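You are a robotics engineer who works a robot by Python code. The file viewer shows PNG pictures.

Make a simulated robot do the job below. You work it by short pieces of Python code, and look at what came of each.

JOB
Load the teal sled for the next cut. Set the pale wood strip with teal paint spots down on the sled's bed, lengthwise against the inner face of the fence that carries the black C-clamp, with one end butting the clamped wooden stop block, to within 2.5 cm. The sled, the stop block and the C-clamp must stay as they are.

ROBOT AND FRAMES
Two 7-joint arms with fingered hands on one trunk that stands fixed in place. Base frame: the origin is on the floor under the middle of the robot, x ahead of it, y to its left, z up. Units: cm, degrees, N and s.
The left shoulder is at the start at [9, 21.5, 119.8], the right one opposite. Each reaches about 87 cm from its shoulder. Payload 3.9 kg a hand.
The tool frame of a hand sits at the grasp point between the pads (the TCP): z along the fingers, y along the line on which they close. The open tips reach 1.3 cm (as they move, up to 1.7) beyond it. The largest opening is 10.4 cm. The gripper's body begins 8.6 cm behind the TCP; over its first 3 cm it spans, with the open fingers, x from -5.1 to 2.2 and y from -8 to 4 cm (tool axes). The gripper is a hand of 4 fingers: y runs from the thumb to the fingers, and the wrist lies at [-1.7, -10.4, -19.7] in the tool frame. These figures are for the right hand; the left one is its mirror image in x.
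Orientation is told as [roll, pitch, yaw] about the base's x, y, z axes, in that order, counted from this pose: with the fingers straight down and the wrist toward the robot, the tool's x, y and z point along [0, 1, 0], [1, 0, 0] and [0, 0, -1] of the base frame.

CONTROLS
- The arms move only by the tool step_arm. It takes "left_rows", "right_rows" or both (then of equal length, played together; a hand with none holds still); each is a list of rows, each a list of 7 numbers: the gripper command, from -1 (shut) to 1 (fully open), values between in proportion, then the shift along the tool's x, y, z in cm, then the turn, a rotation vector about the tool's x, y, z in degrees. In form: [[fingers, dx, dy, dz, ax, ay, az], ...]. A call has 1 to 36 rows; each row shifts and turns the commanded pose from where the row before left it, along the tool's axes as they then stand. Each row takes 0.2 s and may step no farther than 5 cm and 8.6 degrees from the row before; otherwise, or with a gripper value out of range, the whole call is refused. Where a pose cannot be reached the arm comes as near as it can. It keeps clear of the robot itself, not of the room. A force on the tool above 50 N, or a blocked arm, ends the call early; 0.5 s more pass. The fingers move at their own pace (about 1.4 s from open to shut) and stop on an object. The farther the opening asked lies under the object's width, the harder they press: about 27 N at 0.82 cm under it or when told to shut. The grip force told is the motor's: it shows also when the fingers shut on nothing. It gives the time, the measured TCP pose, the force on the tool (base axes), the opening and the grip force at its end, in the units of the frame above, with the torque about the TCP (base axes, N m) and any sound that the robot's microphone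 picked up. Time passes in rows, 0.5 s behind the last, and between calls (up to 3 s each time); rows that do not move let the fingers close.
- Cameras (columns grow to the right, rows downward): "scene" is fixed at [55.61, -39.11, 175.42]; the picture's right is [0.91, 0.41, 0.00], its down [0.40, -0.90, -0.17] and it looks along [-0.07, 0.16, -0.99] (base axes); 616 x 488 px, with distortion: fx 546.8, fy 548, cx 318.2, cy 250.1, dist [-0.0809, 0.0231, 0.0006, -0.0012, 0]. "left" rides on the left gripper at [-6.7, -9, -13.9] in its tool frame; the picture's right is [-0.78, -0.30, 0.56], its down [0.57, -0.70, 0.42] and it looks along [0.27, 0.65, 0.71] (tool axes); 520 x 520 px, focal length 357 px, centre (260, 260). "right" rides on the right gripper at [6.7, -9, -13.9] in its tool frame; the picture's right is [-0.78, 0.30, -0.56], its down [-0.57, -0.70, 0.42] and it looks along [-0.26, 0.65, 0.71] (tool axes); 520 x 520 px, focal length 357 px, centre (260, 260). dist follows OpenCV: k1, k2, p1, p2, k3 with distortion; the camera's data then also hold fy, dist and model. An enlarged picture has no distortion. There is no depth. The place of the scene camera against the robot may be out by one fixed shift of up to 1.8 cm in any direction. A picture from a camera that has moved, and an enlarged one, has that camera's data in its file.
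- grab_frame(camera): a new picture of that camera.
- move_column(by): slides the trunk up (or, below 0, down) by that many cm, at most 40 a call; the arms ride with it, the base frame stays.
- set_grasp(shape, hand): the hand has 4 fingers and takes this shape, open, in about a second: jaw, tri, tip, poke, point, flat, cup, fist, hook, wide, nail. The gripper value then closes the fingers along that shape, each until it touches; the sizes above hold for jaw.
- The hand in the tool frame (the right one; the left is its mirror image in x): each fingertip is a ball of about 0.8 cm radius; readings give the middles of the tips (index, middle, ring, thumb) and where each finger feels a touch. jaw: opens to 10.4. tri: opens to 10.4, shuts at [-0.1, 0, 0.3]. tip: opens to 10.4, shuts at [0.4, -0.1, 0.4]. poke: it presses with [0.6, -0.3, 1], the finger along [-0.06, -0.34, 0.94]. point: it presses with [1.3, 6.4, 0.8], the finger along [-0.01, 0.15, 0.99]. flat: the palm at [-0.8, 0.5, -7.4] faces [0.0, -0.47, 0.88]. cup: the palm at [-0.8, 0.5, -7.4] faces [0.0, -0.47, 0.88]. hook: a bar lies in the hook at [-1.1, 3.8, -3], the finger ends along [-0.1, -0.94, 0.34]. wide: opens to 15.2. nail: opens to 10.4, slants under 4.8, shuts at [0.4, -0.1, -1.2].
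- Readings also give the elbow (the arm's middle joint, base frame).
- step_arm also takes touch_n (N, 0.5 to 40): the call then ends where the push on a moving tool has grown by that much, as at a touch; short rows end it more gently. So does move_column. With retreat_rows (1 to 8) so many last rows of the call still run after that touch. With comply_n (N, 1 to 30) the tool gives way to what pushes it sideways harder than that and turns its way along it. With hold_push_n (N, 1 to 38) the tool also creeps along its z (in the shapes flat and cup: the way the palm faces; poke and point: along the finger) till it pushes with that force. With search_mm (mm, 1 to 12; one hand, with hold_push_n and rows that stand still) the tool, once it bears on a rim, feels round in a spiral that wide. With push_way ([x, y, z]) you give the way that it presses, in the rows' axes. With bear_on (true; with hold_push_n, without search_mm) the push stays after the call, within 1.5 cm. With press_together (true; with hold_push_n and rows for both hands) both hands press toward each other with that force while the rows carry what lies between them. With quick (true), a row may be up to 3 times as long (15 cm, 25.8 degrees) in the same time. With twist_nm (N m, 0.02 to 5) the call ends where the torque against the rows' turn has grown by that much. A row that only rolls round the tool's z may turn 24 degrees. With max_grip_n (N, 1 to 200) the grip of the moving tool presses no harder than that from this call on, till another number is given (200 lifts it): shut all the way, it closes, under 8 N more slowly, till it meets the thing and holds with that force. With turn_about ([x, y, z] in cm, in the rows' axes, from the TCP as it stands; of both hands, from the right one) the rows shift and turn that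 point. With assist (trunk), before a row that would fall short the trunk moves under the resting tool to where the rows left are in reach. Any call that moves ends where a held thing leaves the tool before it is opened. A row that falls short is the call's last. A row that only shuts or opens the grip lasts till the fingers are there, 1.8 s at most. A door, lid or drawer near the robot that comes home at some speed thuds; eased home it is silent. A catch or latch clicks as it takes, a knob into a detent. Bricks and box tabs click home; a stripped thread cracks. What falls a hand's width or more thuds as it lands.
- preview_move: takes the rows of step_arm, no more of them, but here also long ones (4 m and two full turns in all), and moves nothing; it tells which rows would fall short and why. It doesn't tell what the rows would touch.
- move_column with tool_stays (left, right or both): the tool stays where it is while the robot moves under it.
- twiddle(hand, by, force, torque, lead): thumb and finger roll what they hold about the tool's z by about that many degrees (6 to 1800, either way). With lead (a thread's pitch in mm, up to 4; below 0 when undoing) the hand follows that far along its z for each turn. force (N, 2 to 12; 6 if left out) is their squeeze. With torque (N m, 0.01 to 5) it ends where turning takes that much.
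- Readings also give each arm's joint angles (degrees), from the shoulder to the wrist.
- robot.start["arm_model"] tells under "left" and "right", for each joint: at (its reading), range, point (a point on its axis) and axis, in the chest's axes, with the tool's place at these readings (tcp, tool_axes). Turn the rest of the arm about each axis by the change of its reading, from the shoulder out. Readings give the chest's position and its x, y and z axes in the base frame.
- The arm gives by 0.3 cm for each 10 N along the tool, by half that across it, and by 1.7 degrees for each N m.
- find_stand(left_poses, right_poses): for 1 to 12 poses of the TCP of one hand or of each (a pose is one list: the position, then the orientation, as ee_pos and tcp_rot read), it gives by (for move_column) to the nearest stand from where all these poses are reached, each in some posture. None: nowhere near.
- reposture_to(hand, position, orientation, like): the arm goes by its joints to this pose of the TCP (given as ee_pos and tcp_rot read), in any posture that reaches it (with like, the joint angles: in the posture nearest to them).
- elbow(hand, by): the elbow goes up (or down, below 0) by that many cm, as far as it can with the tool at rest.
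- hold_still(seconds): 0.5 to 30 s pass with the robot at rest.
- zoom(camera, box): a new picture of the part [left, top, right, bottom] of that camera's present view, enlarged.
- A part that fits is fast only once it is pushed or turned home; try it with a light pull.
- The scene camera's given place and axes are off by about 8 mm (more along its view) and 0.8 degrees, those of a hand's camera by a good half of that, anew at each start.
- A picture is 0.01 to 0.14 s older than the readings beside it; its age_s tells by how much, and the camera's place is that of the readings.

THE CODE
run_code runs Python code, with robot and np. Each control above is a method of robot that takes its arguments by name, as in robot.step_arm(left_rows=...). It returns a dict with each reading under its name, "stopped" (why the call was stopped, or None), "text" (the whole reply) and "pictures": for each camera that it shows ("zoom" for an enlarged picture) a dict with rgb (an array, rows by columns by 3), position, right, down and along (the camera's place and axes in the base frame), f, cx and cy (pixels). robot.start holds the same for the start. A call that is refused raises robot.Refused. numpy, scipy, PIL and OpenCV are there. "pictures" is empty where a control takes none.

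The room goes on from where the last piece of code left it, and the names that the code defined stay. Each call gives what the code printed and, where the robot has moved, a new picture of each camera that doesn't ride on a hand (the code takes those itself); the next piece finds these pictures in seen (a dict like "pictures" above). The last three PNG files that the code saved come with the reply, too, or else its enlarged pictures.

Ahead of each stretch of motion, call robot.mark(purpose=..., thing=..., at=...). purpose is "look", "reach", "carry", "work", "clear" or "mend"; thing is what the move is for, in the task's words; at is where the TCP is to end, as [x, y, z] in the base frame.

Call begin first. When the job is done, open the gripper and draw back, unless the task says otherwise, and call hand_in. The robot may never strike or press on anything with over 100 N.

Request:
begin()

```text
The code runs in /workdir/runs/start0.
t: 0.0
left_ee_pos: [60.18, -8.26, 120.01]
left_tcp_rot: [-0.1, -0.1, 0.0]
left_wrist_force: [0.1, 0.0, 0.0]
left_ft_torque: [0.03, -0.02, 0.0]
left_width: 10.37
left_finger_force: 0.1
left_shape: jaw
left_fingertips: [[-1.2, 5.86, 0.29], [1.09, 5.97, 0.38], [3.55, 5.95, 0.02], [0.04, -6.06, 0.14]]
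left_joint angles: [107.8, 32.6, -64.5, 66.5, -106.6, 89.5, -124.2]
left_elbow: [35.82, 23.28, 130.52]
right_ee_pos: [41.0, -44.62, 117.77]
right_tcp_rot: [0.0, 0.0, -0.1]
right_wrist_force: [1.0, -0.4, -0.4]
right_ft_torque: [0.01, 0.03, 0.0]
right_width: 10.38
right_finger_force: 0.1
right_shape: jaw
right_fingertips: [[1.14, 5.93, 0.27], [-1.08, 6.01, 0.43], [-3.52, 5.85, -0.02], [0.0, -5.93, 0.12]]
right_joint angles: [8.2, 65.6, 44.2, 126.6, 78.3, -112.7, 21.2]
right_elbow: [11.92, -49.43, 107.67]
trunk travel left (down, up): [-62.5, 31.5]
chest position: [0.0, -0.05, 117.16]
chest axes: [[1.0, 0.0002, -0.0002], [-0.0002, 1.0, 0.0002], [0.0002, -0.0002, 1.0]]
at 0 s; pictures: scene
```

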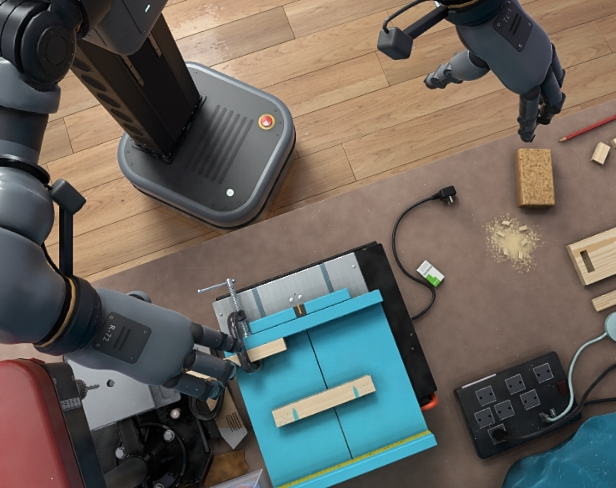

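```python
import numpy as np
from PIL import Image
print(robot.start.keys())
p=robot.start['pictures']
for k,v in p.items(): print(k,{a:b for a,b in v.items() if a!='rgb'})
z=robot.zoom(camera='scene',box=[190,240,450,488])
print({a:b for a,b in z['pictures']['zoom'].items() if a!='rgb'}, z['pictures']['zoom']['rgb'].shape)
Image.fromarray(z['pictures']['zoom']['rgb']).save('z1.png')
for c in ['left','right']:
    g=robot.grab_frame(camera=c)
    print({a:b for a,b in g['pictures'][c].items() if a!='rgb'})
    Image.fromarray(g['pictures'][c]['rgb']).save(c+'0.png')
    globals()['g0'+c]=g['pictures'][c]
print(robot.start['arm_model'])
```

```text
dict_keys(['stopped', 'text', 't', 'left_ee_pos', 'left_tcp_rot', 'left_wrist_force', 'left_ft_torque', 'left_width', 'left_finger_force', 'left_shape', 'left_fingertips', 'left_joint angles', 'left_elbow', 'right_ee_pos', 'right_tcp_rot', 'right_wrist_force', 'right_ft_torque', 'right_width', 'right_finger_force', 'right_shape', 'right_fingertips', 'right_joint angles', 'right_elbow', 'trunk travel left (down, up)', 'chest position', 'chest axes', 'pictures', 'arm_model'])
scene {'position': array([ 55.61, -39.11, 175.42]), 'right': array([0.9139, 0.4059, 0.    ]), 'down': array([ 0.3999, -0.9006, -0.1705]), 'along': array([-0.0692,  0.1558, -0.9854]), 'f': 546.8, 'cx': 318.2, 'cy': 250.1, 'fy': 548.0, 'dist': array([-0.0809,  0.0231,  0.0006, -0.0012,  0.    ]), 'model': 'radial', 'age_s': 0.095}
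right {'position': array([ 31.96, -37.92, 131.56]), 'right': array([ 0.2966, -0.7753,  0.5576]), 'down': array([-0.7013, -0.5732, -0.424 ]), 'along': array([ 0.6483, -0.2653, -0.7137]), 'f': 356.8, 'cx': 260.0, 'cy': 260.0, 'age_s': 0.037}
left {'position': array([ 51.1 , -15.02, 133.97]), 'right': array([-0.2964, -0.7759, -0.5569]), 'down': array([-0.7008,  0.5729, -0.4251]), 'along': array([ 0.6488,  0.2644, -0.7135]), 'f': 356.8, 'cx': 260.0, 'cy': 260.0, 'age_s': 0.022}
{'position': array([ 55.61, -39.11, 175.42]), 'right': array([0.9139, 0.4059, 0.    ]), 'down': array([ 0.3999, -0.9006, -0.1705]), 'along': array([-0.0692,  0.1558, -0.9854]), 'f': 1057.8, 'cx': 303.9, 'cy': 19.6, 'age_s': 0.095} (488, 616, 3)
{'position': array([ 51.1 , -15.02, 133.97]), 'right': array([-0.2964, -0.7759, -0.5569]), 'down': array([-0.7008,  0.5729, -0.4251]), 'along': array([ 0.6488,  0.2644, -0.7135]), 'f': 356.8, 'cx': 260.0, 'cy': 260.0, 'age_s': 0.022}
{'position': array([ 31.96, -37.92, 131.56]), 'right': array([ 0.2966, -0.7753,  0.5576]), 'down': array([-0.7013, -0.5732, -0.424 ]), 'along': array([ 0.6483, -0.2653, -0.7137]), 'f': 356.8, 'cx': 260.0, 'cy': 260.0, 'age_s': 0.037}
{'left': {'at': [107.78, 32.58, -64.48, 66.51, -106.58, 89.48, -124.2], 'range': [[-66.0, 170.0], [-23.0, 147.0], [-147.0, 147.0], [2.0, 144.0], [-164.0, 164.0], [-115.0, 115.0], [-172.0, 172.0]], 'point': [[6.98, 15.37, 0.01], [8.94, 21.53, 2.57], [16.9, 22.98, 5.69], [35.77, 23.45, 13.58], [43.12, 16.04, 17.93], [49.59, -6.59, 22.55], [52.9, -6.59, 18.15]], 'axis': [[0.0001, -0.9554, -0.2954], [-0.3055, -0.2813, 0.9097], [-0.9181, -0.1666, -0.3598], [0.3846, -0.1534, -0.9103], [-0.4544, 0.8269, -0.3313], [0.6603, 0.5623, 0.4977], [-0.6019, 0.0, 0.7986]], 'slides': [False, False, False, False, False,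 False, False], 'tcp': [60.03, -8.27, 2.89], 'tool_axes': [[-0.0003, 1.0, -0.0002], [1.0, 0.0003, 0.0001], [0.0001, -0.0002, -1.0]]}, 'right': {'at': [8.17, 65.63, 44.18, 126.57, 78.25, -112.71, 21.19], 'range': [[-66.0, 170.0], [-23.0, 147.0], [-147.0, 147.0], [2.0, 144.0], [-164.0, 164.0], [-115.0, 115.0], [-172.0, 172.0]], 'point': [[6.98, -15.33, 0.01], [7.27, -22.28, 0.03], [8.09, -30.16, -3.49], [11.89, -49.34, -9.54], [18.2, -48.33, -0.22], [30.51, -46.34, 20.27], [33.82, -46.34, 15.88]], 'axis': [[-0.0001, -0.9553, 0.2957], [-0.9898, -0.042, -0.1359], [0.0943, -0.909, -0.4061], [-0.7662, -0.3267, 0.5534], [0.4543, 0.3336, 0.826], [0.289, -0.9323, 0.2176], [0.6019, 0.0001, -0.7986]], 'slides': [False, False, False, False, False, False, False], 'tcp': [40.96, -44.65, 0.61], 'tool_axes': [[-0.0003, 1.0, -0.0001], [1.0, 0.0003, 0.0001], [0.0001, -0.0001, -1.0]]}}
at 0 s; pictures: z1.png, left0.png, right0.png
```

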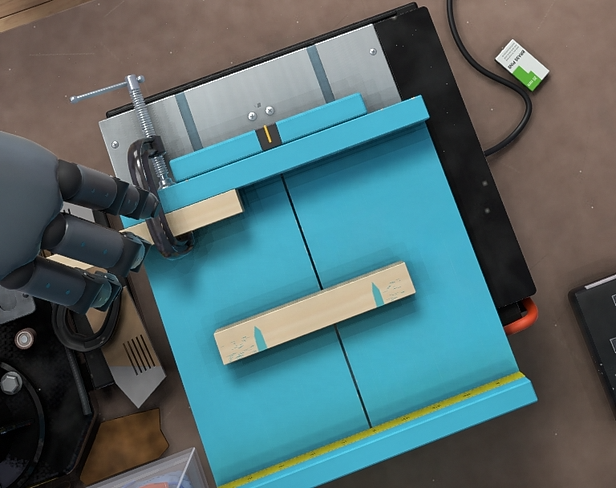

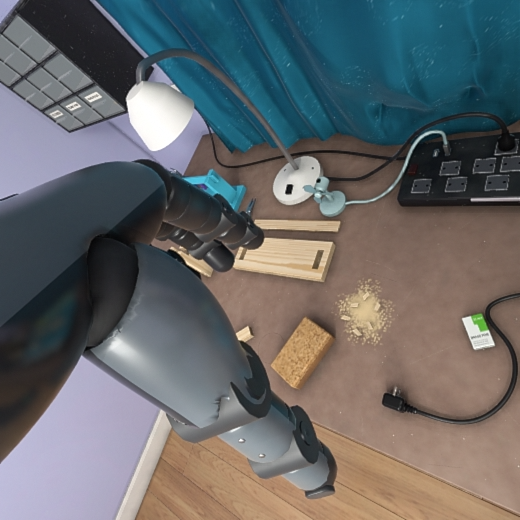

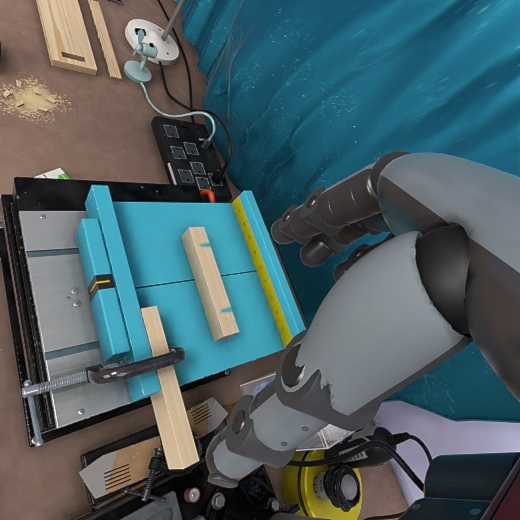

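```python
P={}
def zm(cam,box,name):
    z=robot.zoom(camera=cam,box=box)['pictures']['zoom']
    P[name]=z
    Image.fromarray(z['rgb']).save(name+'.png')
    print(name,z['rgb'].shape,{a:b for a,b in z.items() if a in('f','cx','cy')})
zm('scene',[255,350,395,450],'s_strip')
zm('scene',[205,285,335,385],'s_block')
zm('right',[60,180,310,430],'r_all')
```

```text
s_strip (488, 616, 3) {'f': 2377.5, 'cx': 277.4, 'cy': -412.4}
s_block (488, 616, 3) {'f': 2574.7, 'cx': 536.4, 'cy': -157.3}
r_all (520, 520, 3) {'f': 742.2, 'cx': 416.0, 'cy': 166.4}
at 0 s; pictures: s_strip.png, s_block.png, r_all.png
```

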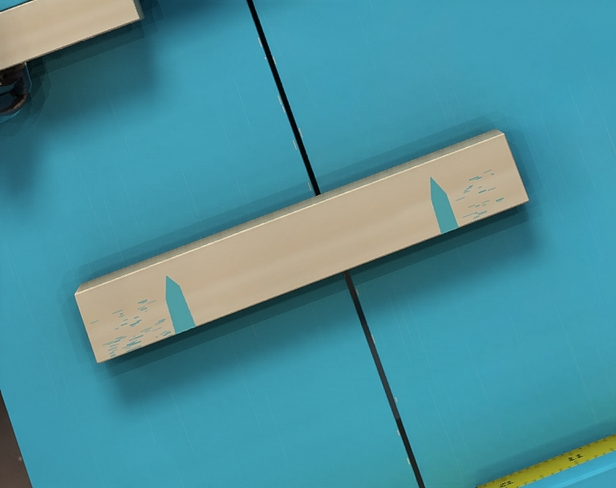

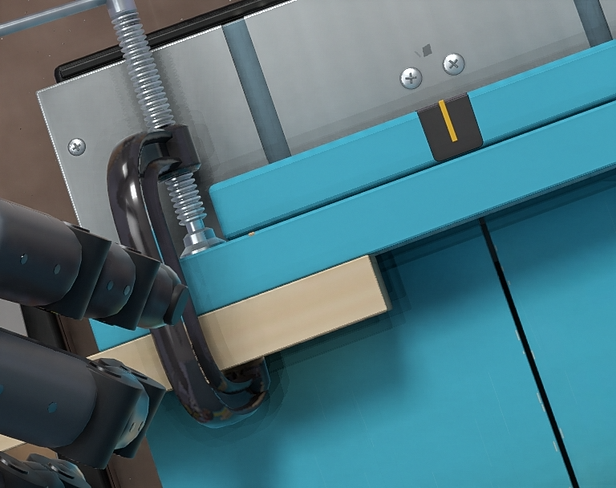

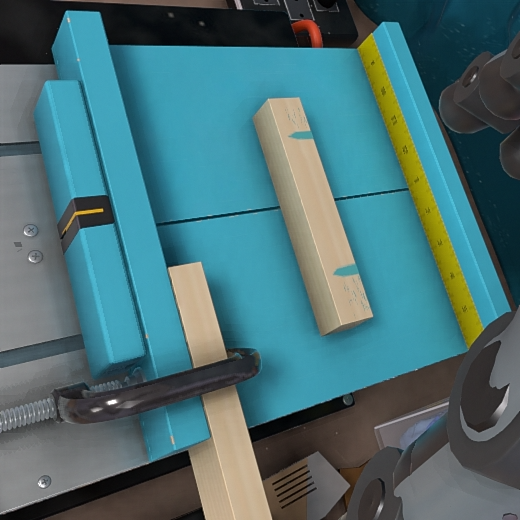

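```python
zm('right',[150,215,280,345],'r_strip')
zm('right',[100,280,220,400],'r_block')
zm('scene',[320,270,410,340],'s_fend')
```

```text
r_strip (520, 520, 3) {'f': 1427.4, 'cx': 440.0, 'cy': 180.0}
r_block (520, 520, 3) {'f': 1546.3, 'cx': 693.3, 'cy': -86.7}
s_fend (488, 616, 3) {'f': 3724.7, 'cx': -12.5, 'cy': -130.8}
at 0 s; pictures: r_strip.png, r_block.png, s_fend.png
```

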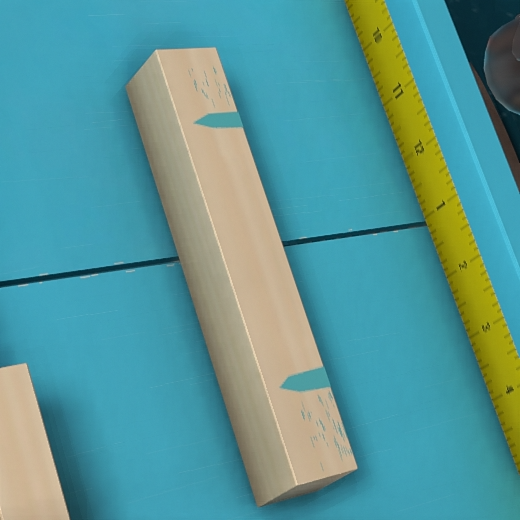

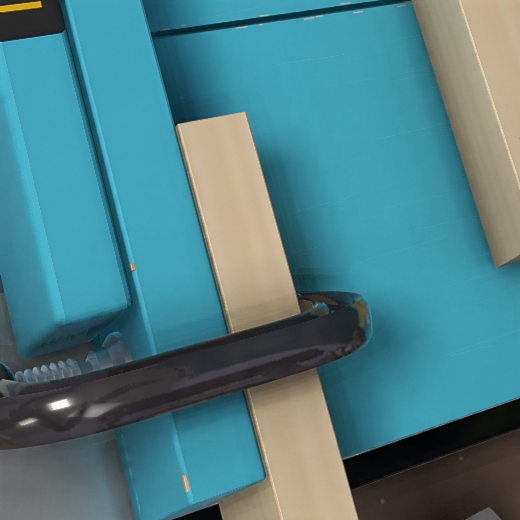

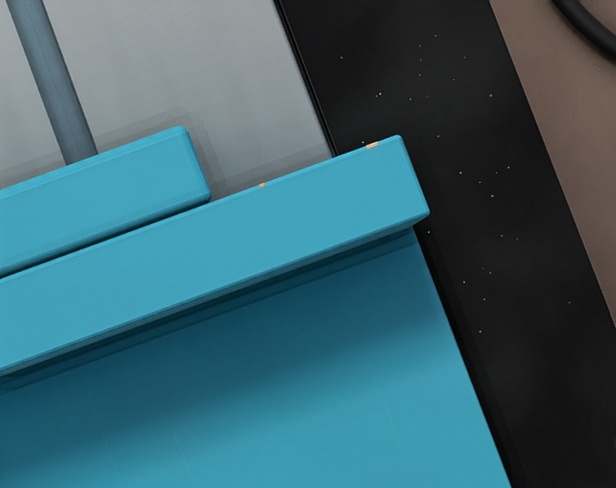

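```python
def ray(n,u,v):
    c=P[n] if isinstance(n,str) else n
    d=c['along']+c['right']*(u-c['cx'])/c['f']+c['down']*(v-c['cy'])/c.get('fy',c['f'])
    return np.array(c['position']),d/np.linalg.norm(d)
def tri(*obs):
    A=np.zeros((3,3));b=np.zeros(3);R=[ray(*o) for o in obs]
    for o,d in R:
        M=np.eye(3)-np.outer(d,d);A+=M;b+=M@o
    x=np.linalg.solve(A,b)
    return x.round(2),[round(float(np.linalg.norm(np.cross(x-o,d))),2) for o,d in R]
def onz(n,u,v,z):
    o,d=ray(n,u,v);return (o+d*(z-o[2])/d[2]).round(2)
def proj(n,p):
    c=P[n] if isinstance(n,str) else n
    q=np.array(p)-c['position'];w=q@c['along']
    return np.array([c['cx']+c['f']*(q@c['right'])/w,c['cy']+c['f']*(q@c['down'])/w])
pts={
'strip near +y':(('s_strip',502,133),('r_strip',157,50)),
'strip far +y':(('s_strip',528,201),('r_strip',216,48)),
'strip near -y':(('s_strip',76,294),('r_strip',296,486)),
'strip far -y':(('s_strip',98,362),('r_strip',357,468)),
'spot tip +y':(('s_strip',432,177),('r_strip',194,122)),
'spot tip -y':(('s_strip',168,277),('r_strip',280,386)),
'block near':(('s_block',369,256),('r_block',177,125)),
'block far':(('s_block',388,310),('r_block',245,113)),
'fence +y inner':(('s_fend',430,213),('r_all',100,12)),
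'fence +y outer':(('s_fend',401,136),('r_all',66,11)),
'screw1':(('s_block',411,78),('r_all',36,257)),
'screw2':(('s_block',454,64),('r_all',31,231)),
'screw3':(('s_block',76,147),('r_all',44,482)),
'strip bottom near -y':(('s_strip',81,286),('r_strip',261,505)),
'strip bottom near +y':(('s_strip',498,130),('r_strip',126,88)),
}
for k,v in pts.items(): print(k,*tri(*v))
```

```text
strip near +y [ 64.38 -40.49  92.62] [0.37, 0.37]
strip far +y [ 66.05 -42.19  92.63] [0.36, 0.36]
strip near -y [ 53.19 -51.31  92.81] [0.58, 0.58]
strip far -y [ 54.78 -52.93  93.06] [0.55, 0.55]
spot tip +y [ 62.76 -42.83  92.61] [0.42, 0.42]
spot tip -y [ 55.83 -49.49  92.84] [0.51, 0.51]
block near [ 50.29 -40.84  92.94] [0.5, 0.5]
block far [ 51.53 -42.14  93.12] [0.52, 0.52]
fence +y inner [ 61.94 -29.39  92.82] [0.26, 0.26]
fence +y outer [ 60.7  -28.02  92.59] [0.23, 0.23]
screw1 [ 48.9  -34.9   88.25] [0.47, 0.47]
screw2 [ 50.04 -33.85  88.17] [0.44, 0.44]
screw3 [ 39.46 -41.72  88.6 ] [0.62, 0.62]
strip bottom near -y [ 53.18 -51.31  90.49] [0.56, 0.56]
strip bottom near +y [ 64.52 -40.51  89.68] [0.4, 0.4]
at 0 s; pictures: none, as the robot has not moved
```

```python
zm('scene',[320,410,450,488],'s_far')
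zm('right',[180,165,300,285],'r_far')
zm('right',[50,170,150,270],'r_fend')
```

```text
s_far (488, 616, 3) {'f': 2539.6, 'cx': -8.9, 'cy': -690.9}
r_far (520, 520, 3) {'f': 1546.3, 'cx': 346.7, 'cy': 411.7}
r_fend (520, 520, 3) {'f': 1855.6, 'cx': 1092.0, 'cy': 468.0}
at 0 s; pictures: s_far.png, r_far.png, r_fend.png
```

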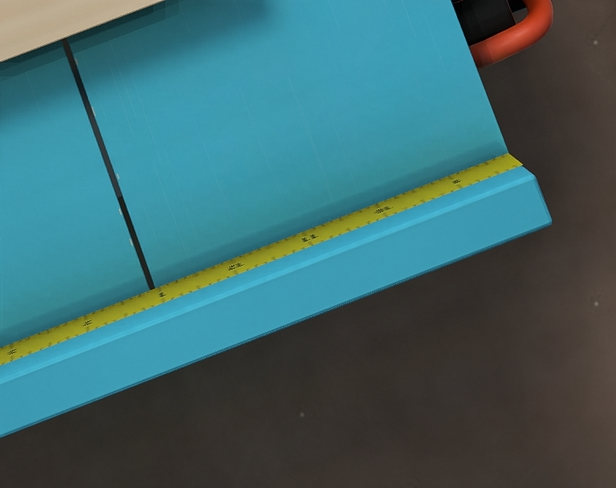

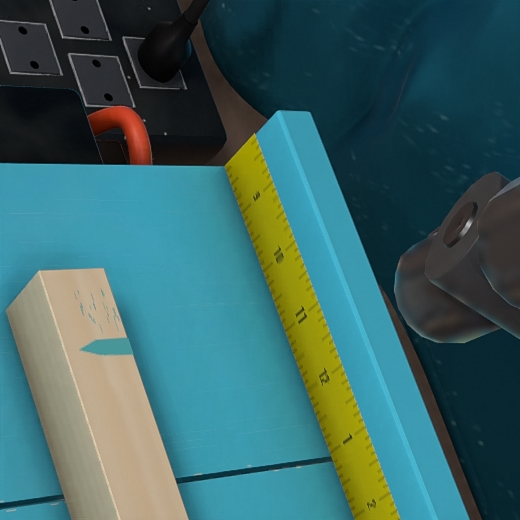

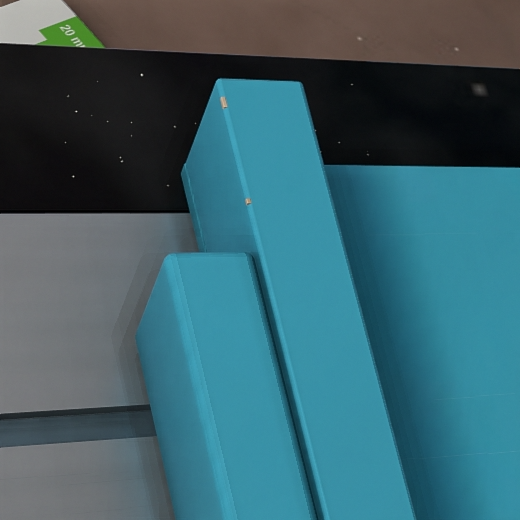

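```python
from scipy.spatial.transform import Rotation as Rot, Slerp
from scipy.optimize import least_squares
pts.pop('strip bottom near -y');pts.pop('strip bottom near +y')
pts['fence +y inner']=(('s_fend',430,213),('r_fend',303,82))
pts['fence +y outer']=(('s_fend',401,136),('r_fend',219,79))
pts['chip1']=(('s_fend',372,145),('r_fend',224,102))
pts['chip2']=(('s_fend',262,185),('r_fend',248,202))
pts['chip3']=(('s_block',252,234),('r_block',132,267))
pts['bed far corner']=(('s_far',508,153),('r_far',225,167))
pts['kerf far']=(('s_far',152,289),('r_far',332,460))
pts['farfence out']=(('s_far',552,222),('r_far',310,112))
pts['speck']=(('s_fend',380,94),('r_fend',142,75))
R0=np.array([[0,1,0],[1,0,0],[0,0,-1.]]).T
def RM(rpy): return Rot.from_euler('xyz',rpy,degrees=True).as_matrix()@R0
def camkey(n): return {'s':'scene','r':'right'}[n[0]]
def corr(n,par):
    c=dict(P[n]);k=camkey(n);e=par[k]
    B=np.array([c['right'],c['down'],c['along']]).T
    c['position']=c['position']+B@e[:3]
    B2=B@Rot.from_rotvec(np.radians(e[3:])).as_matrix()
    c['right'],c['down'],c['along']=B2.T
    return c
def ba(pts,extra=None):
    names=list(pts);X0=np.array([tri(*pts[k])[0] for k in names])
    def res(x):
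        par={'scene':x[:6],'right':x[6:12]};X=x[12:].reshape(-1,3);r=[]
        C={n:corr(n,par) for n in {o[0] for v in pts.values() for o in v}}
        for k,p in zip(names,X):
            for n,u,v in pts[k]:
                s=max(1.5,P[n]['f']/1200)
                r+=list((proj(C[n],p)-[u,v])/s)
        r+=list(x[:6]/[.9,.9,1.1,.5,.5,.5])+list(x[6:12]/[.3,.3,.4,.3,.3,.3])
        if extra: r+=list(extra(dict(zip(names,X))))
        return np.array(r)
    s=least_squares(res,np.r_[np.zeros(12),X0.ravel()],loss='soft_l1')
    print('cost',s.cost,'scene',s.x[:6].round(2),'right',s.x[6:12].round(2))
    return {'scene':s.x[:6],'right':s.x[6:12]},dict(zip(names,s.x[12:].reshape(-1,3)))
def level(X):
    r=[]
    for grp in (['strip near +y','strip far +y','strip near -y','strip far -y','spot tip +y','spot tip -y'],['screw1','screw2','screw3'],['bed far corner','kerf far'],['chip1','chip2','chip3']):
        z=np.array([X[k][2] for k in grp]);r+=list((z-z.mean())/.1)
    return r
par,X=ba(pts,level)
for k,v in X.items(): print(k,v.round(2))
```

```text
cost 9.781467762144429 scene [-0.89  0.06 -0.43 -0.17 -0.29 -0.69] right [-0.03 -0.05  0.09 -0.09  0.02  0.13]
strip near +y [ 63.5  -40.8   93.62]
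strip far +y [ 65.18 -42.46  93.59]
strip near -y [ 52.64 -51.57  93.55]
strip far -y [ 54.28 -53.21  93.6 ]
spot tip +y [ 61.93 -43.11  93.6 ]
spot tip -y [ 55.24 -49.74  93.6 ]
block near [ 49.57 -41.19  94.41]
block far [ 50.81 -42.46  94.44]
fence +y inner [ 60.82 -30.02  94.35]
fence +y outer [ 59.57 -28.71  94.28]
screw1 [ 48.09 -35.45  90.46]
screw2 [ 49.17 -34.43  90.45]
screw3 [ 39.04 -42.09  90.48]
chip1 [ 59.07 -29.16  94.35]
chip2 [ 57.22 -30.97  94.33]
chip3 [ 45.96 -42.11  94.36]
bed far corner [ 75.11 -44.62  91.04]
kerf far [ 66.44 -53.18  91.03]
farfence out [ 76.21 -45.7   94.81]
speck [ 58.59 -27.53  94.09]
at 0 s; pictures: none, as the robot has not moved
```

```python
def uv(deg):
    a=np.radians(deg);return np.array([np.cos(a),np.sin(a),0]),np.array([np.sin(a),-np.cos(a),0])
sc=np.mean([X[k] for k in ['strip near +y','strip far +y','strip near -y','strip far -y']],0)
d=X['strip near +y']+X['strip far +y']-X['strip near -y']-X['strip far -y'];sa=np.degrees(np.arctan2(d[1],d[0]))
d=X['chip1']-X['chip3'];fa=np.degrees(np.arctan2(d[1],d[0]))
print(sc,sa,fa)
U,N=uv(fa)
cmd={'p':np.array(robot.start['right_ee_pos'],float),'R':RM(robot.start['right_tcp_rot']),'g':1.0}
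def G(w): return float(np.clip(w/5.2-1,-1,1))
def mkrows(poses,start=None):
    s=start or cmd;p,R=s['p'],s['R'];rows=[]
    for q,Q,g in poses:
        rows.append([float(g)]+[float(a) for a in R.T@(q-p)]+[float(a) for a in np.degrees(Rot.from_matrix(R.T@Q).as_rotvec())])
        p,R=q,Q
    return rows
def seg(a,p,R,g,n,ease=True):
    p0,R0_,g0=a;sl=Slerp([0,1],Rot.from_matrix([R0_,R]));out=[]
    for i in range(1,n+1):
        t=i/n
        if ease: t=0.5-0.5*np.cos(np.pi*t)
        out.append((p0+(np.array(p)-p0)*t,sl(t).as_matrix(),g0+(g-g0)*t))
    return out
def cur(): return (cmd['p'],cmd['R'],cmd['g'])
def show(r):
    for k in ['t','stopped','right_ee_pos','right_tcp_rot','right_wrist_force','right_ft_torque','right_width','right_finger_force','right_fingertips','right_joint angles','right_elbow','chest position']: print(k,r.get(k))
    for k in r:
        if 'touch' in k or 'sound' in k: print(k,r[k])
def go(poses,**kw):
    global last
    r=robot.step_arm(right_rows=mkrows(poses),**kw);last=r
    if r['stopped']: cmd.update(p=np.array(r['right_ee_pos']),R=RM(r['right_tcp_rot']),g=poses[-1][2])
    else: cmd.update(p=poses[-1][0],R=poses[-1][1],g=poses[-1][2])
    print(r['text']);return r
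Rg=RM([0,0,sa-90])
w1=sc+0.6*U-3.5*N;w1[2]=106
pg=sc+0.6*U;pg[2]=92.6
pp=X['block near']+9*U+4*N;pp[2]=92.6
pe=X['block near']+8.4*U-2.8*N;pe[2]=92.6
path=seg(cur(),w1,Rg,G(6),10);
path2=path+seg(path[-1],pg,Rg,0,5);path2+=seg(path2[-1],pp,Rg,0,4);path2+=seg(path2[-1],pe,Rg,0,4)
print(robot.preview_move(right_rows=mkrows(path2))['text'])
print(w1,pg,pp,pe)
```

```text
[ 58.89947043 -47.00984825  93.59024549] 44.67981092863493 44.64845290828337
every row is in reach
right fingertips at the last pose, as now bent (base frame): [[58.5, -36.7, 92.3], [57.0, -38.4, 92.2], [55.2, -40.0, 92.6], [49.3, -29.1, 92.5]]
[ 56.86668736 -44.09818326 106.        ] [ 59.32632963 -46.58819529  92.6       ] [ 58.78326065 -37.71126887  92.6       ] [ 53.57766788 -33.29518419  92.6       ]
at 0 s; pictures: scene
```

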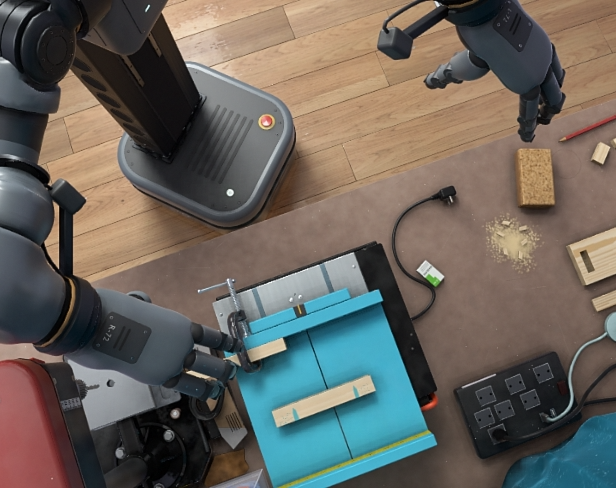

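```python
zm('scene',[0,310,225,488],'s_red')
zm('right',[330,330,520,520],'r_red')
zm('right',[10,320,210,520],'r_clamp')
```

```text
s_red (488, 616, 3) {'f': 1424.7, 'cx': 859.4, 'cy': -155.1}
r_red (520, 520, 3) {'f': 976.6, 'cx': -191.6, 'cy': -191.6}
r_clamp (520, 520, 3) {'f': 927.8, 'cx': 650.0, 'cy': -156.0}
at 0 s; pictures: s_red.png, r_red.png, r_clamp.png
```

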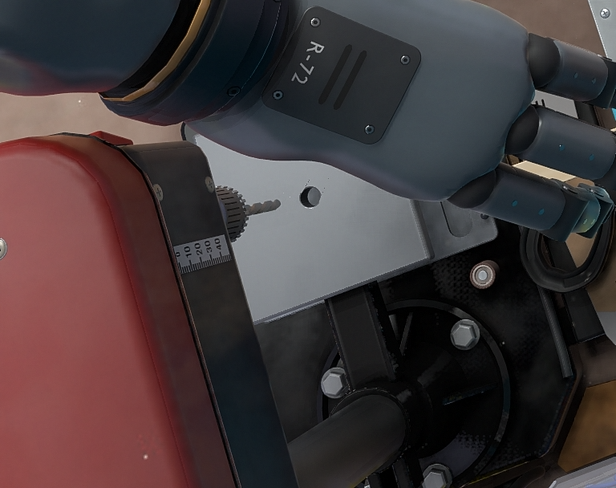

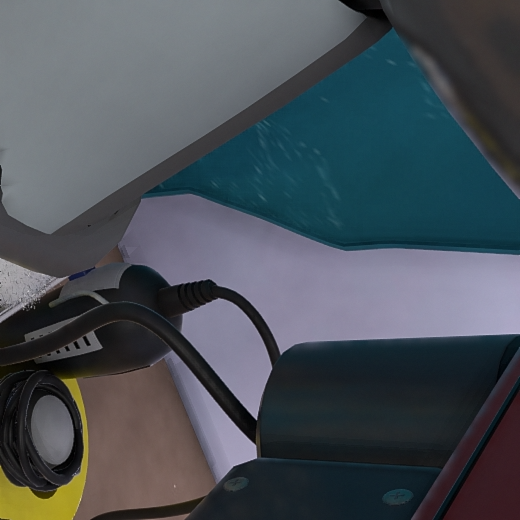

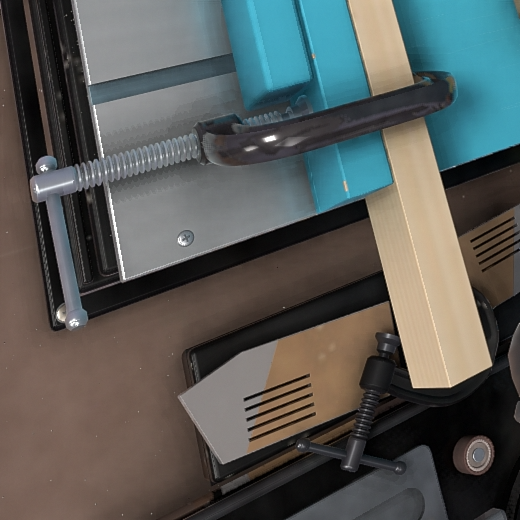

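```python
C=lambda n:corr(n,par)
print('battery',tri((C('s_red'),483,274),(C('r_clamp'),476,455)))
print('table corner',tri((C('s_red'),496,238),(C('r_clamp'),430,447)))
print('table corner',tri((C('s_red'),490,215),(C('r_clamp'),430,447)))
for z in (85,90,95): print('hole',onz(C('s_red'),310,195,z),'col',onz(C('s_red'),385,415,z))
for z in (100,105,110,115,120,125,130,135):
    print(z,'chuck',onz(C('s_red'),235,212,z),'head low corner',onz(C('s_red'),205,150,z),'red corner',onz(C('s_red'),110,145,z),'knob',onz(C('s_red'),0,247,z))
# head side seen from right cam
for a in [(236,484),(397,497),(255,460),(440,465),(190,518)]:
    o,d=ray(C('r_red'),*a);print(a,[(o+d*t).round(1) for t in (25,30,35,40)])
zm('right',[130,440,330,520],'r_low')
zm('scene',[0,200,300,488],'s_arm')
```

```text
battery (array([ 37.81, -60.26,  82.17]), [0.06, 0.06])
table corner (array([ 37.4 , -58.11,  81.52]), [0.02, 0.02])
table corner (array([ 37.07, -56.4 ,  85.42]), [0.13, 0.13])
hole [ 26.34 -59.97  85.  ] col [ 36.66 -69.52  85.  ]
hole [ 27.91 -58.85  90.  ] col [ 37.66 -67.87  90.  ]
hole [ 29.48 -57.73  95.  ] col [ 38.66 -66.22  95.  ]
100 chuck [ 27.93 -58.98 100.  ] head low corner [ 24.98 -56.88 100.  ] red corner [ 20.34 -58.73 100.  ] knob [ 17.74 -65.6  100.  ]
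105 chuck [ 29.7 -57.7 105. ] head low corner [ 26.95 -55.74 105.  ] red corner [ 22.62 -57.47 105.  ] knob [ 20.19 -63.88 105.  ]
110 chuck [ 31.48 -56.43 110.  ] head low corner [ 28.92 -54.6  110.  ] red corner [ 24.89 -56.2  110.  ] knob [ 22.64 -62.17 110.  ]
115 chuck [ 33.25 -55.15 115.  ] head low corner [ 30.89 -53.46 115.  ] red corner [ 27.17 -54.94 115.  ] knob [ 25.08 -60.45 115.  ]
120 chuck [ 35.03 -53.87 120.  ] head low corner [ 32.86 -52.32 120.  ] red corner [ 29.44 -53.68 120.  ] knob [ 27.53 -58.74 120.  ]
125 chuck [ 36.8  -52.59 125.  ] head low corner [ 34.83 -51.18 125.  ] red corner [ 31.72 -52.42 125.  ] knob [ 29.98 -57.02 125.  ]
130 chuck [ 38.58 -51.31 130.  ] head low corner [ 36.8  -50.04 130.  ] red corner [ 33.99 -51.16 130.  ] knob [ 32.42 -55.31 130.  ]
135 chuck [ 40.35 -50.03 135.  ] head low corner [ 38.77 -48.9  135.  ] red corner [ 36.27 -49.9  135.  ] knob [ 34.87 -53.6  135.  ]
(236, 484) [array([ 37.7, -57.3, 116.7]), array([ 38.8, -61.1, 113.8]), array([ 39.9, -65. , 110.8]), array([ 41. , -68.9, 107.9])]
(397, 497) [array([ 38.1, -58.7, 119.1]), array([ 39.3, -62.9, 116.6]), array([ 40.5, -67.1, 114.1]), array([ 41.7, -71.2, 111.6])]
(255, 460) [array([ 38.1, -57.4, 117.1]), array([ 39.3, -61.3, 114.2]), array([ 40.6, -65.2, 111.3]), array([ 41.8, -69.1, 108.4])]
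(440, 465) [array([ 38.7, -59. , 119.8]), array([ 40.1, -63.2, 117.5]), array([ 41.4, -67.4, 115.1]), array([ 42.7, -71.6, 112.8])]
(190, 518) [array([ 36.9, -56.9, 116. ]), array([ 37.9, -60.7, 112.9]), array([ 38.8, -64.5, 109.8]), array([ 39.8, -68.3, 106.7])]
r_low (520, 520, 3) {'f': 927.8, 'cx': 338.0, 'cy': -156.0}
s_arm (488, 616, 3) {'f': 896.2, 'cx': 541.9, 'cy': 84.2}
at 0 s; pictures: r_low.png, s_arm.png
```

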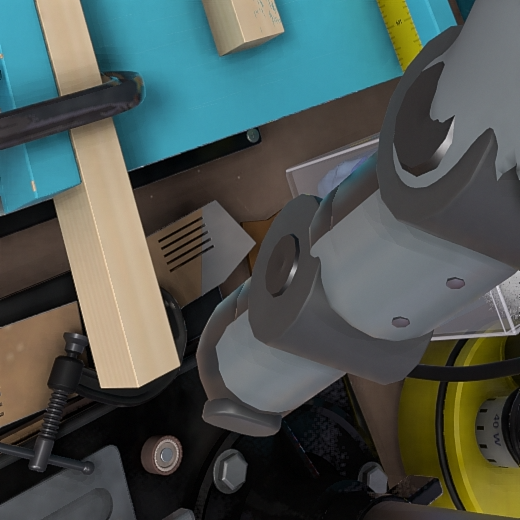

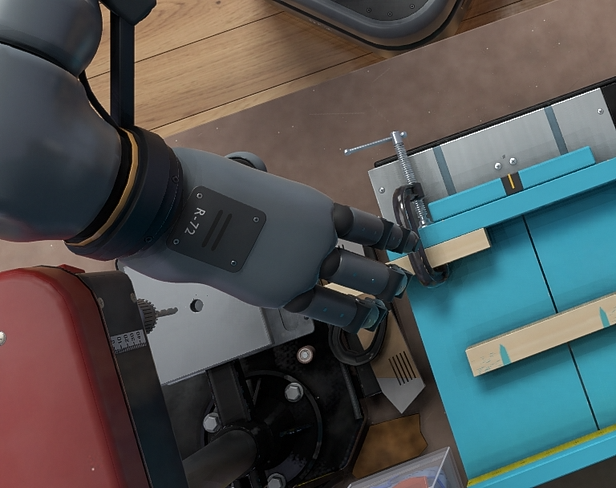

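```python
robot.mark(purpose='reach',thing='pale wood strip with teal paint spots',at=[round(float(a),1) for a in pg])
r=go(seg(cur(),w1,Rg,G(6.5),12))
g1=robot.grab_frame(camera='right')['pictures']['right'];P['r1']=g1
Image.fromarray(g1['rgb']).save('r1.png')
print({a:b for a,b in g1.items() if a!='rgb'})
```

```text
t: 2.9
left_ee_pos: [60.19, -8.29, 120.0]
left_tcp_rot: [-0.1, -0.1, 0.0]
left_wrist_force: [-0.6, 0.4, -0.2]
left_ft_torque: [0.03, -0.01, -0.04]
left_width: 10.37
left_finger_force: 0.1
left_shape: jaw
left_fingertips: [[-1.2, 5.86, 0.29], [1.09, 5.97, 0.38], [3.55, 5.95, 0.02], [0.04, -6.06, 0.14]]
left_joint angles: [107.6, 32.5, -64.4, 66.6, -106.8, 89.5, -124.2]
left_elbow: [35.82, 23.28, 130.52]
right_ee_pos: [56.76, -43.99, 105.79]
right_tcp_rot: [0.2, 0.0, -45.2]
right_wrist_force: [0.5, -0.8, -1.2]
right_ft_torque: [-0.02, -0.03, 0.01]
right_width: 6.58
right_finger_force: 0.1
right_shape: jaw
right_fingertips: [[0.94, 3.98, 0.42], [-1.13, 3.96, 0.37], [-3.35, 4.0, -0.04], [-0.03, -4.06, 0.26]]
right_joint angles: [29.6, 84.8, -20.0, 113.8, 54.8, -90.6, 76.9]
right_elbow: [16.47, -50.16, 116.67]
right joints allow a turn about the tool's z of: [130.0, -150.0]
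trunk travel left (down, up): [-62.5, 31.5]
chest position: [0.01, -0.01, 117.35]
chest axes: [[1.0, 0.0, -0.0001], [0.0, 1.0, 0.0002], [0.0001, -0.0002, 1.0]]
{'position': array([ 55.24, -33.07, 119.66]), 'right': array([-0.3436, -0.7576,  0.555 ]), 'down': array([-0.8995,  0.0955, -0.4264]), 'along': array([ 0.27  , -0.6457, -0.7142]), 'f': 356.8, 'cx': 260.0, 'cy': 260.0, 'age_s': 0.034}
at 3 s; pictures: scene, r1.png
```

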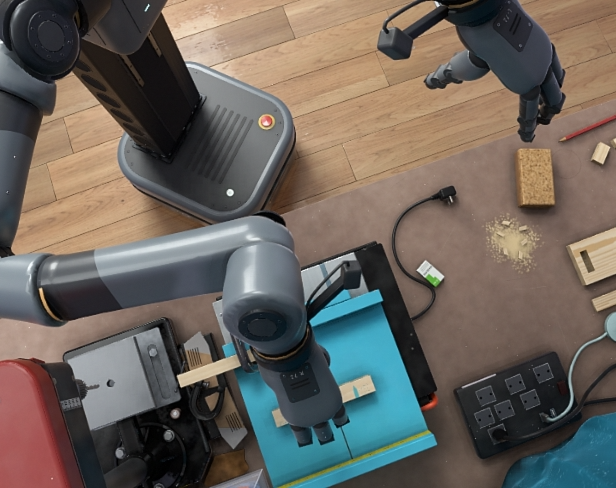

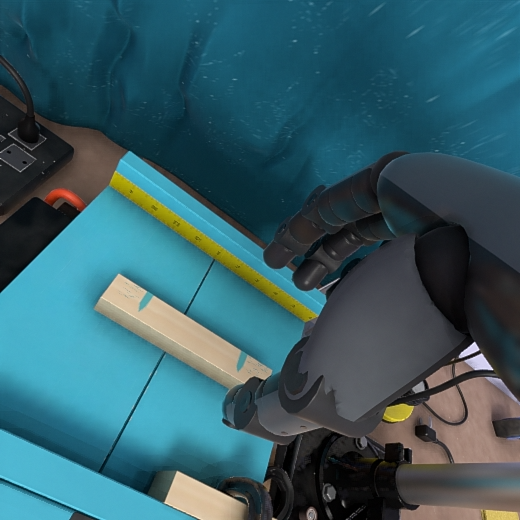

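```python
zm('right',[85,235,285,435],'r1_strip')
zm('right',[80,400,200,520],'r1_block')
zm('right',[95,140,235,280],'r1_far')
```

```text
r1_strip (520, 520, 3) {'f': 927.8, 'cx': 455.0, 'cy': 65.0}
r1_block (520, 520, 3) {'f': 1546.3, 'cx': 780.0, 'cy': -606.7}
r1_far (520, 520, 3) {'f': 1325.4, 'cx': 612.9, 'cy': 445.7}
at 3 s; pictures: r1_strip.png, r1_block.png, r1_far.png
```

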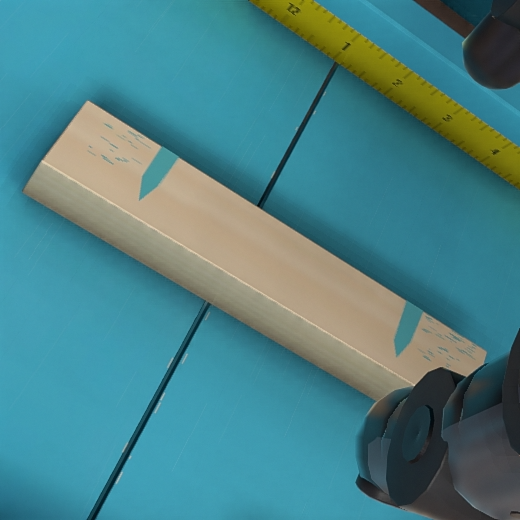

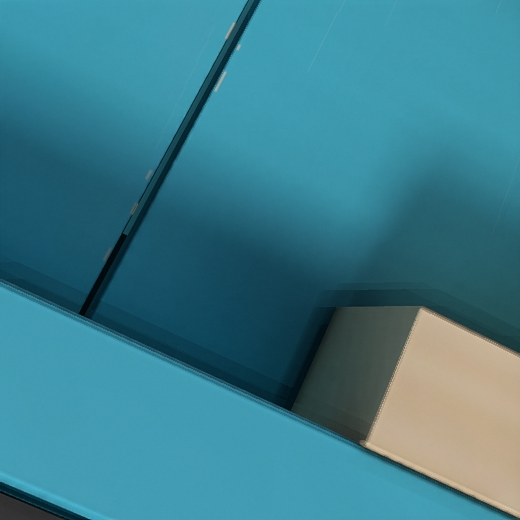

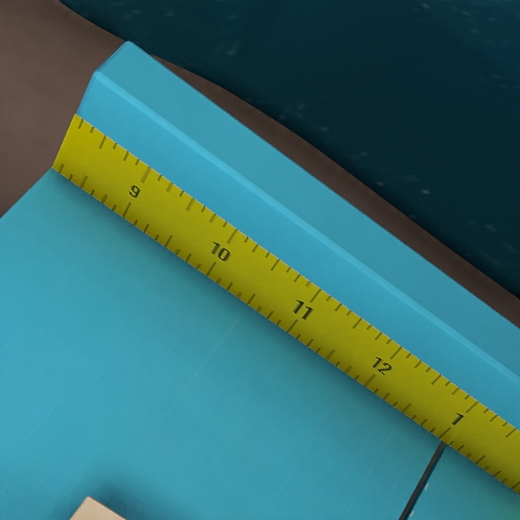

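```python
add={'strip near +y':('r1_strip',42,161),'strip far +y':('r1_strip',88,100),'strip far -y':('r1_strip',487,351),
'spot tip +y':('r1_strip',140,200),'spot tip -y':('r1_strip',396,358),'kerf far':('r1_strip',336,65),
'block near':('r1_block',363,445),'block far':('r1_block',421,307),'bed far corner':('r1_far',52,168),'farfence out':('r1_far',128,40)}
for k,o in add.items():
    if len(pts[k])==2: pts[k]=pts[k]+(o,)
pts['strip bot +y']=(('r_strip',126,88),('r1_strip',23,190))
par,X=ba(pts,level)
for k,v in X.items(): print(k,v.round(2),[ (proj(C(n),v)-[u,w]).round(0).tolist() for n,u,w in pts[k]])
print('hand only')
for k in add: print(k,*tri(*[o for o in pts[k] if o[0][0]=='r']))
```

```text
cost 13.633955039862856 scene [-1.14  0.13 -0.98 -0.23 -0.08 -0.61] right [ 0.09  0.15  0.1  -0.13  0.01  0.33]
strip near +y [ 63.76 -41.03  93.16] [[1.0, 0.0], [-1.0, -0.0], [1.0, 0.0]]
strip far +y [ 65.44 -42.72  93.14] [[1.0, -0.0], [0.0, -0.0], [0.0, 0.0]]
strip near -y [ 52.72 -51.9   93.11] [[-1.0, -0.0], [0.0, -0.0]]
strip far -y [ 54.4  -53.58  93.16] [[1.0, 0.0], [1.0, -0.0], [-0.0, 1.0]]
spot tip +y [ 62.11 -43.39  93.19] [[-1.0, 0.0], [0.0, 0.0], [-1.0, -0.0]]
spot tip -y [ 55.33 -50.05  93.18] [[-0.0, -1.0], [-0.0, 1.0], [-0.0, -1.0]]
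block near [ 49.61 -41.41  94.08] [[-1.0, -1.0], [0.0, 0.0], [-0.0, -0.0]]
block far [ 50.88 -42.71  94.1 ] [[-1.0, 1.0], [1.0, -0.0], [-0.0, 0.0]]
fence +y inner [ 61.04 -30.15  93.97] [[-0.0, 2.0], [-0.0, -0.0]]
fence +y outer [ 59.78 -28.83  93.9 ] [[-0.0, 1.0], [-0.0, -0.0]]
screw1 [ 48.17 -35.6   90.02] [[-0.0, 1.0], [-0.0, -0.0]]
screw2 [ 49.27 -34.57  90.01] [[-1.0, 0.0], [-0.0, -1.0]]
screw3 [ 39.01 -42.28  90.03] [[1.0, -0.0], [0.0, 1.0]]
chip1 [ 59.27 -29.27  93.97] [[0.0, 0.0], [-0.0, -0.0]]
chip2 [ 57.4  -31.1   93.95] [[-1.0, 1.0], [-0.0, -0.0]]
chip3 [ 45.98 -42.32  93.97] [[0.0, -0.0], [0.0, 0.0]]
bed far corner [ 75.54 -44.93  90.48] [[1.0, 0.0], [-1.0, 0.0], [0.0, -0.0]]
kerf far [ 66.72 -53.57  90.45] [[0.0, -0.0], [-1.0, 0.0], [1.0, -1.0]]
farfence out [ 76.62 -46.03  94.33] [[0.0, 0.0], [-1.0, -0.0], [0.0, 0.0]]
speck [ 58.8  -27.63  93.71] [[1.0, -23.0], [1.0, 0.0]]
strip bot +y [ 63.87 -41.11  90.33] [[1.0, 0.0], [-0.0, 0.0]]
hand only
strip near +y [ 63.89 -40.87  93.22] [0.06, 0.06]
strip far +y [ 65.56 -42.54  93.22] [0.07, 0.07]
strip far -y [ 54.59 -53.48  93.25] [0.1, 0.1]
spot tip +y [ 62.18 -43.21  93.35] [0.08, 0.08]
spot tip -y [ 55.45 -49.89  93.35] [0.06, 0.06]
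kerf far [ 66.86 -53.36  90.59] [0.01, 0.01]
block near [ 49.71 -41.32  94.13] [0.08, 0.08]
block far [ 50.98 -42.61  94.15] [0.09, 0.09]
bed far corner [ 75.56 -44.67  90.68] [0.03, 0.03]
farfence out [ 76.64 -45.74  94.53] [0.03, 0.03]
at 3 s; pictures: none, as the robot has not moved
```

```python
sc=np.mean([X[k] for k in ['strip near +y','strip far +y','strip near -y','strip far -y']],0)
d=X['strip near +y']+X['strip far +y']-X['strip near -y']-X['strip far -y'];sa=np.degrees(np.arctan2(d[1],d[0]))
d=X['chip1']-X['chip3'];fa=np.degrees(np.arctan2(d[1],d[0]))
U,N=uv(fa);Z=np.array([0,0,1.]);O=X['block near'].copy();O[2]=0
def sl(p): q=np.array(p)-O;return np.array([q@U,q@N,q[2]]).round(2)
def bs(u,n,z): return O+u*U+n*N+z*Z
print(sa,fa,sl(sc),{k:sl(v).tolist() for k,v in X.items()})
def bez(a,ctrl,R,g,n):
    p0,Ra,g0=a;cp=[p0]+[np.array(c,float) for c in ctrl];s=Slerp([0,1],Rot.from_matrix([Ra,R]));out=[]
    for i in range(1,n+1):
        t=0.5-0.5*np.cos(np.pi*i/n);q=cp
        while len(q)>1: q=[q[j]*(1-t)+q[j+1]*t for j in range(len(q)-1)]
        out.append((q[0],s(t).as_matrix(),g0+(g-g0)*t))
    return out
Rg=RM([0,0,sa-90])
pg=sc+0.5*U+np.array([0.08,-0.05,0]);pg[2]=92.5
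robot.mark(purpose='reach',thing='pale wood strip with teal paint spots',at=[round(float(a),1) for a in pg])
path=bez(cur(),[pg+7*Z,pg],Rg,G(5.0),10)
r=go(path)
if not r['stopped']:
    r=go([(pg,Rg,-1.0)],max_grip_n=12)
g2=robot.grab_frame(camera='right')['pictures']['right'];P['r2']=g2
Image.fromarray(g2['rgb']).save('r2.png')
zm('right',[130,220,370,460],'r2_z')
```

```text
44.5322201739607 44.480899091944615 [ 2.62 10.85 93.14] {'strip near +y': [10.36, 9.65, 93.16], 'strip far +y': [10.37, 12.03, 93.14], 'strip near -y': [-5.14, 9.66, 93.11], 'strip far -y': [-5.12, 12.05, 93.16], 'spot tip +y': [7.52, 10.17, 93.19], 'spot tip -y': [-1.98, 10.17, 93.18], 'block near': [0.0, 0.0, 94.08], 'block far': [-0.01, 1.82, 94.1], 'fence +y inner': [16.04, -0.02, 93.97], 'fence +y outer': [16.07, -1.85, 93.9], 'screw1': [3.03, -5.15, 90.02], 'screw2': [4.54, -5.12, 90.01], 'screw3': [-8.18, -6.8, 90.03], 'chip1': [15.39, -1.89, 93.97], 'chip2': [12.77, -1.89, 93.95], 'chip3': [-3.23, -1.89, 93.97], 'bed far corner': [16.03, 20.68, 90.48], 'kerf far': [3.68, 20.66, 90.45], 'farfence out': [16.03, 22.22, 94.33], 'speck': [16.2, -3.39, 93.71], 'strip bot +y': [10.38, 9.78, 90.33]}
t: 5.2
left_ee_pos: [60.2, -8.29, 119.99]
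left_tcp_rot: [-0.1, -0.1, 0.0]
left_wrist_force: [-0.4, -0.3, -0.6]
left_ft_torque: [0.02, -0.03, 0.01]
left_width: 10.37
left_finger_force: 0.0
left_shape: jaw
left_fingertips: [[-1.2, 5.86, 0.29], [1.09, 5.97, 0.38], [3.55, 5.95, 0.02], [0.04, -6.06, 0.14]]
left_joint angles: [107.6, 32.5, -64.4, 66.6, -106.8, 89.5, -124.2]
left_elbow: [35.82, 23.28, 130.52]
right_ee_pos: [59.63, -47.04, 92.52]
right_tcp_rot: [0.2, -0.1, -45.1]
right_wrist_force: [0.1, -0.7, -0.2]
right_ft_torque: [-0.01, 0.0, -0.01]
right_width: 4.97
right_finger_force: 0.0
right_shape: jaw
right_fingertips: [[1.03, 3.25, 0.37], [-1.05, 3.34, 0.37], [-3.27, 3.32, -0.09], [0.03, -3.33, 0.29]]
right_joint angles: [23.5, 75.5, -29.2, 103.3, 40.9, -76.5, 77.5]
right_elbow: [16.66, -49.14, 111.23]
right joints allow a turn about the tool's z of: [120.0, -140.0]
trunk travel left (down, up): [-62.5, 31.5]
chest position: [0.02, -0.02, 117.35]
chest axes: [[1.0, 0.0, -0.0002], [0.0, 1.0, 0.0002], [0.0002, -0.0002, 1.0]]
t: 7.5
left_ee_pos: [60.2, -8.28, 119.99]
left_tcp_rot: [-0.1, -0.1, 0.0]
left_wrist_force: [0.0, -0.3, -0.3]
left_mean force: [0.25, -0.03, -0.13]
left_ft_torque: [0.0, -0.01, 0.0]
left_width: 10.37
left_finger_force: 0.1
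left_shape: jaw
left_fingertips: [[-1.2, 5.86, 0.29], [1.09, 5.97, 0.38], [3.55, 5.95, 0.02], [0.04, -6.06, 0.14]]
left_joint angles: [107.6, 32.5, -64.4, 66.6, -106.8, 89.5, -124.2]
left_elbow: [35.82, 23.28, 130.52]
right_ee_pos: [59.63, -47.03, 92.54]
right_tcp_rot: [0.2, -0.1, -45.1]
right_wrist_force: [0.5, -0.2, 0.0]
right_mean force: [-0.08, 0.02, -0.19]
right_ft_torque: [-0.03, 0.01, -0.02]
right_width: 0.02
right_finger_force: 12.2
right_shape: jaw
right_fingertips: [[0.69, 0.39, 0.4], [-1.04, 0.44, 0.3], [-2.95, 0.48, 0.11], [0.02, -0.76, 0.28]]
right_joint angles: [23.5, 75.5, -29.2, 103.3, 40.9, -76.5, 77.5]
right_elbow: [16.72, -49.31, 111.43]
right joints allow a turn about the tool's z of: [120.0, -140.0]
trunk travel left (down, up): [-62.5, 31.5]
chest position: [0.02, -0.01, 117.35]
chest axes: [[1.0, 0.0, -0.0002], [0.0, 1.0, 0.0002], [0.0002, -0.0002, 1.0]]
r2_z (520, 520, 3) {'f': 773.2, 'cx': 281.7, 'cy': 86.7}
at 7 s; pictures: scene, r2.png, r2_z.png
```

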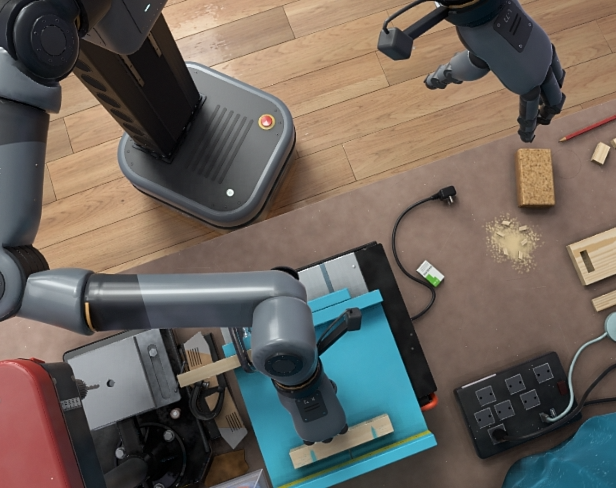

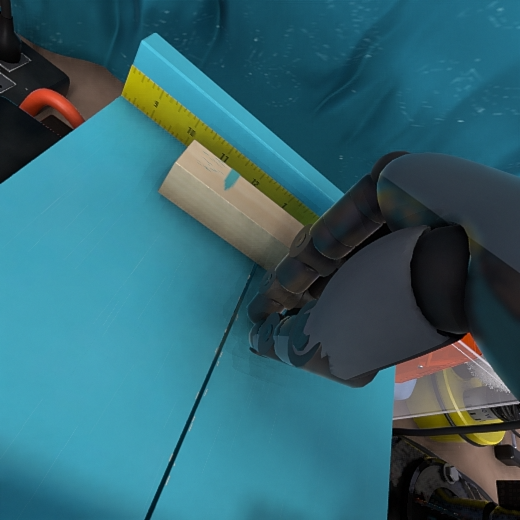

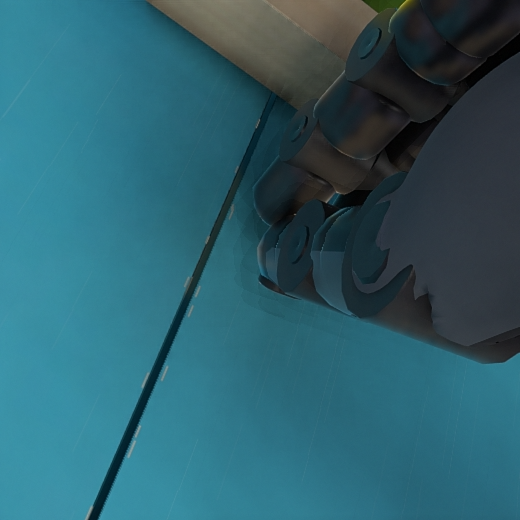

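```python
zm('scene',[275,390,415,488],'s2_strip')
zm('right',[110,90,330,310],'r2_strip')
zm('scene',[190,240,450,488],'s2_all')
```

```text
s2_strip (488, 616, 3) {'f': 2367.3, 'cx': 189.0, 'cy': -582.6}
r2_strip (520, 520, 3) {'f': 843.4, 'cx': 354.5, 'cy': 401.8}
s2_all (488, 616, 3) {'f': 1057.8, 'cx': 303.9, 'cy': 19.6}
at 7 s; pictures: s2_strip.png, r2_strip.png, s2_all.png
```

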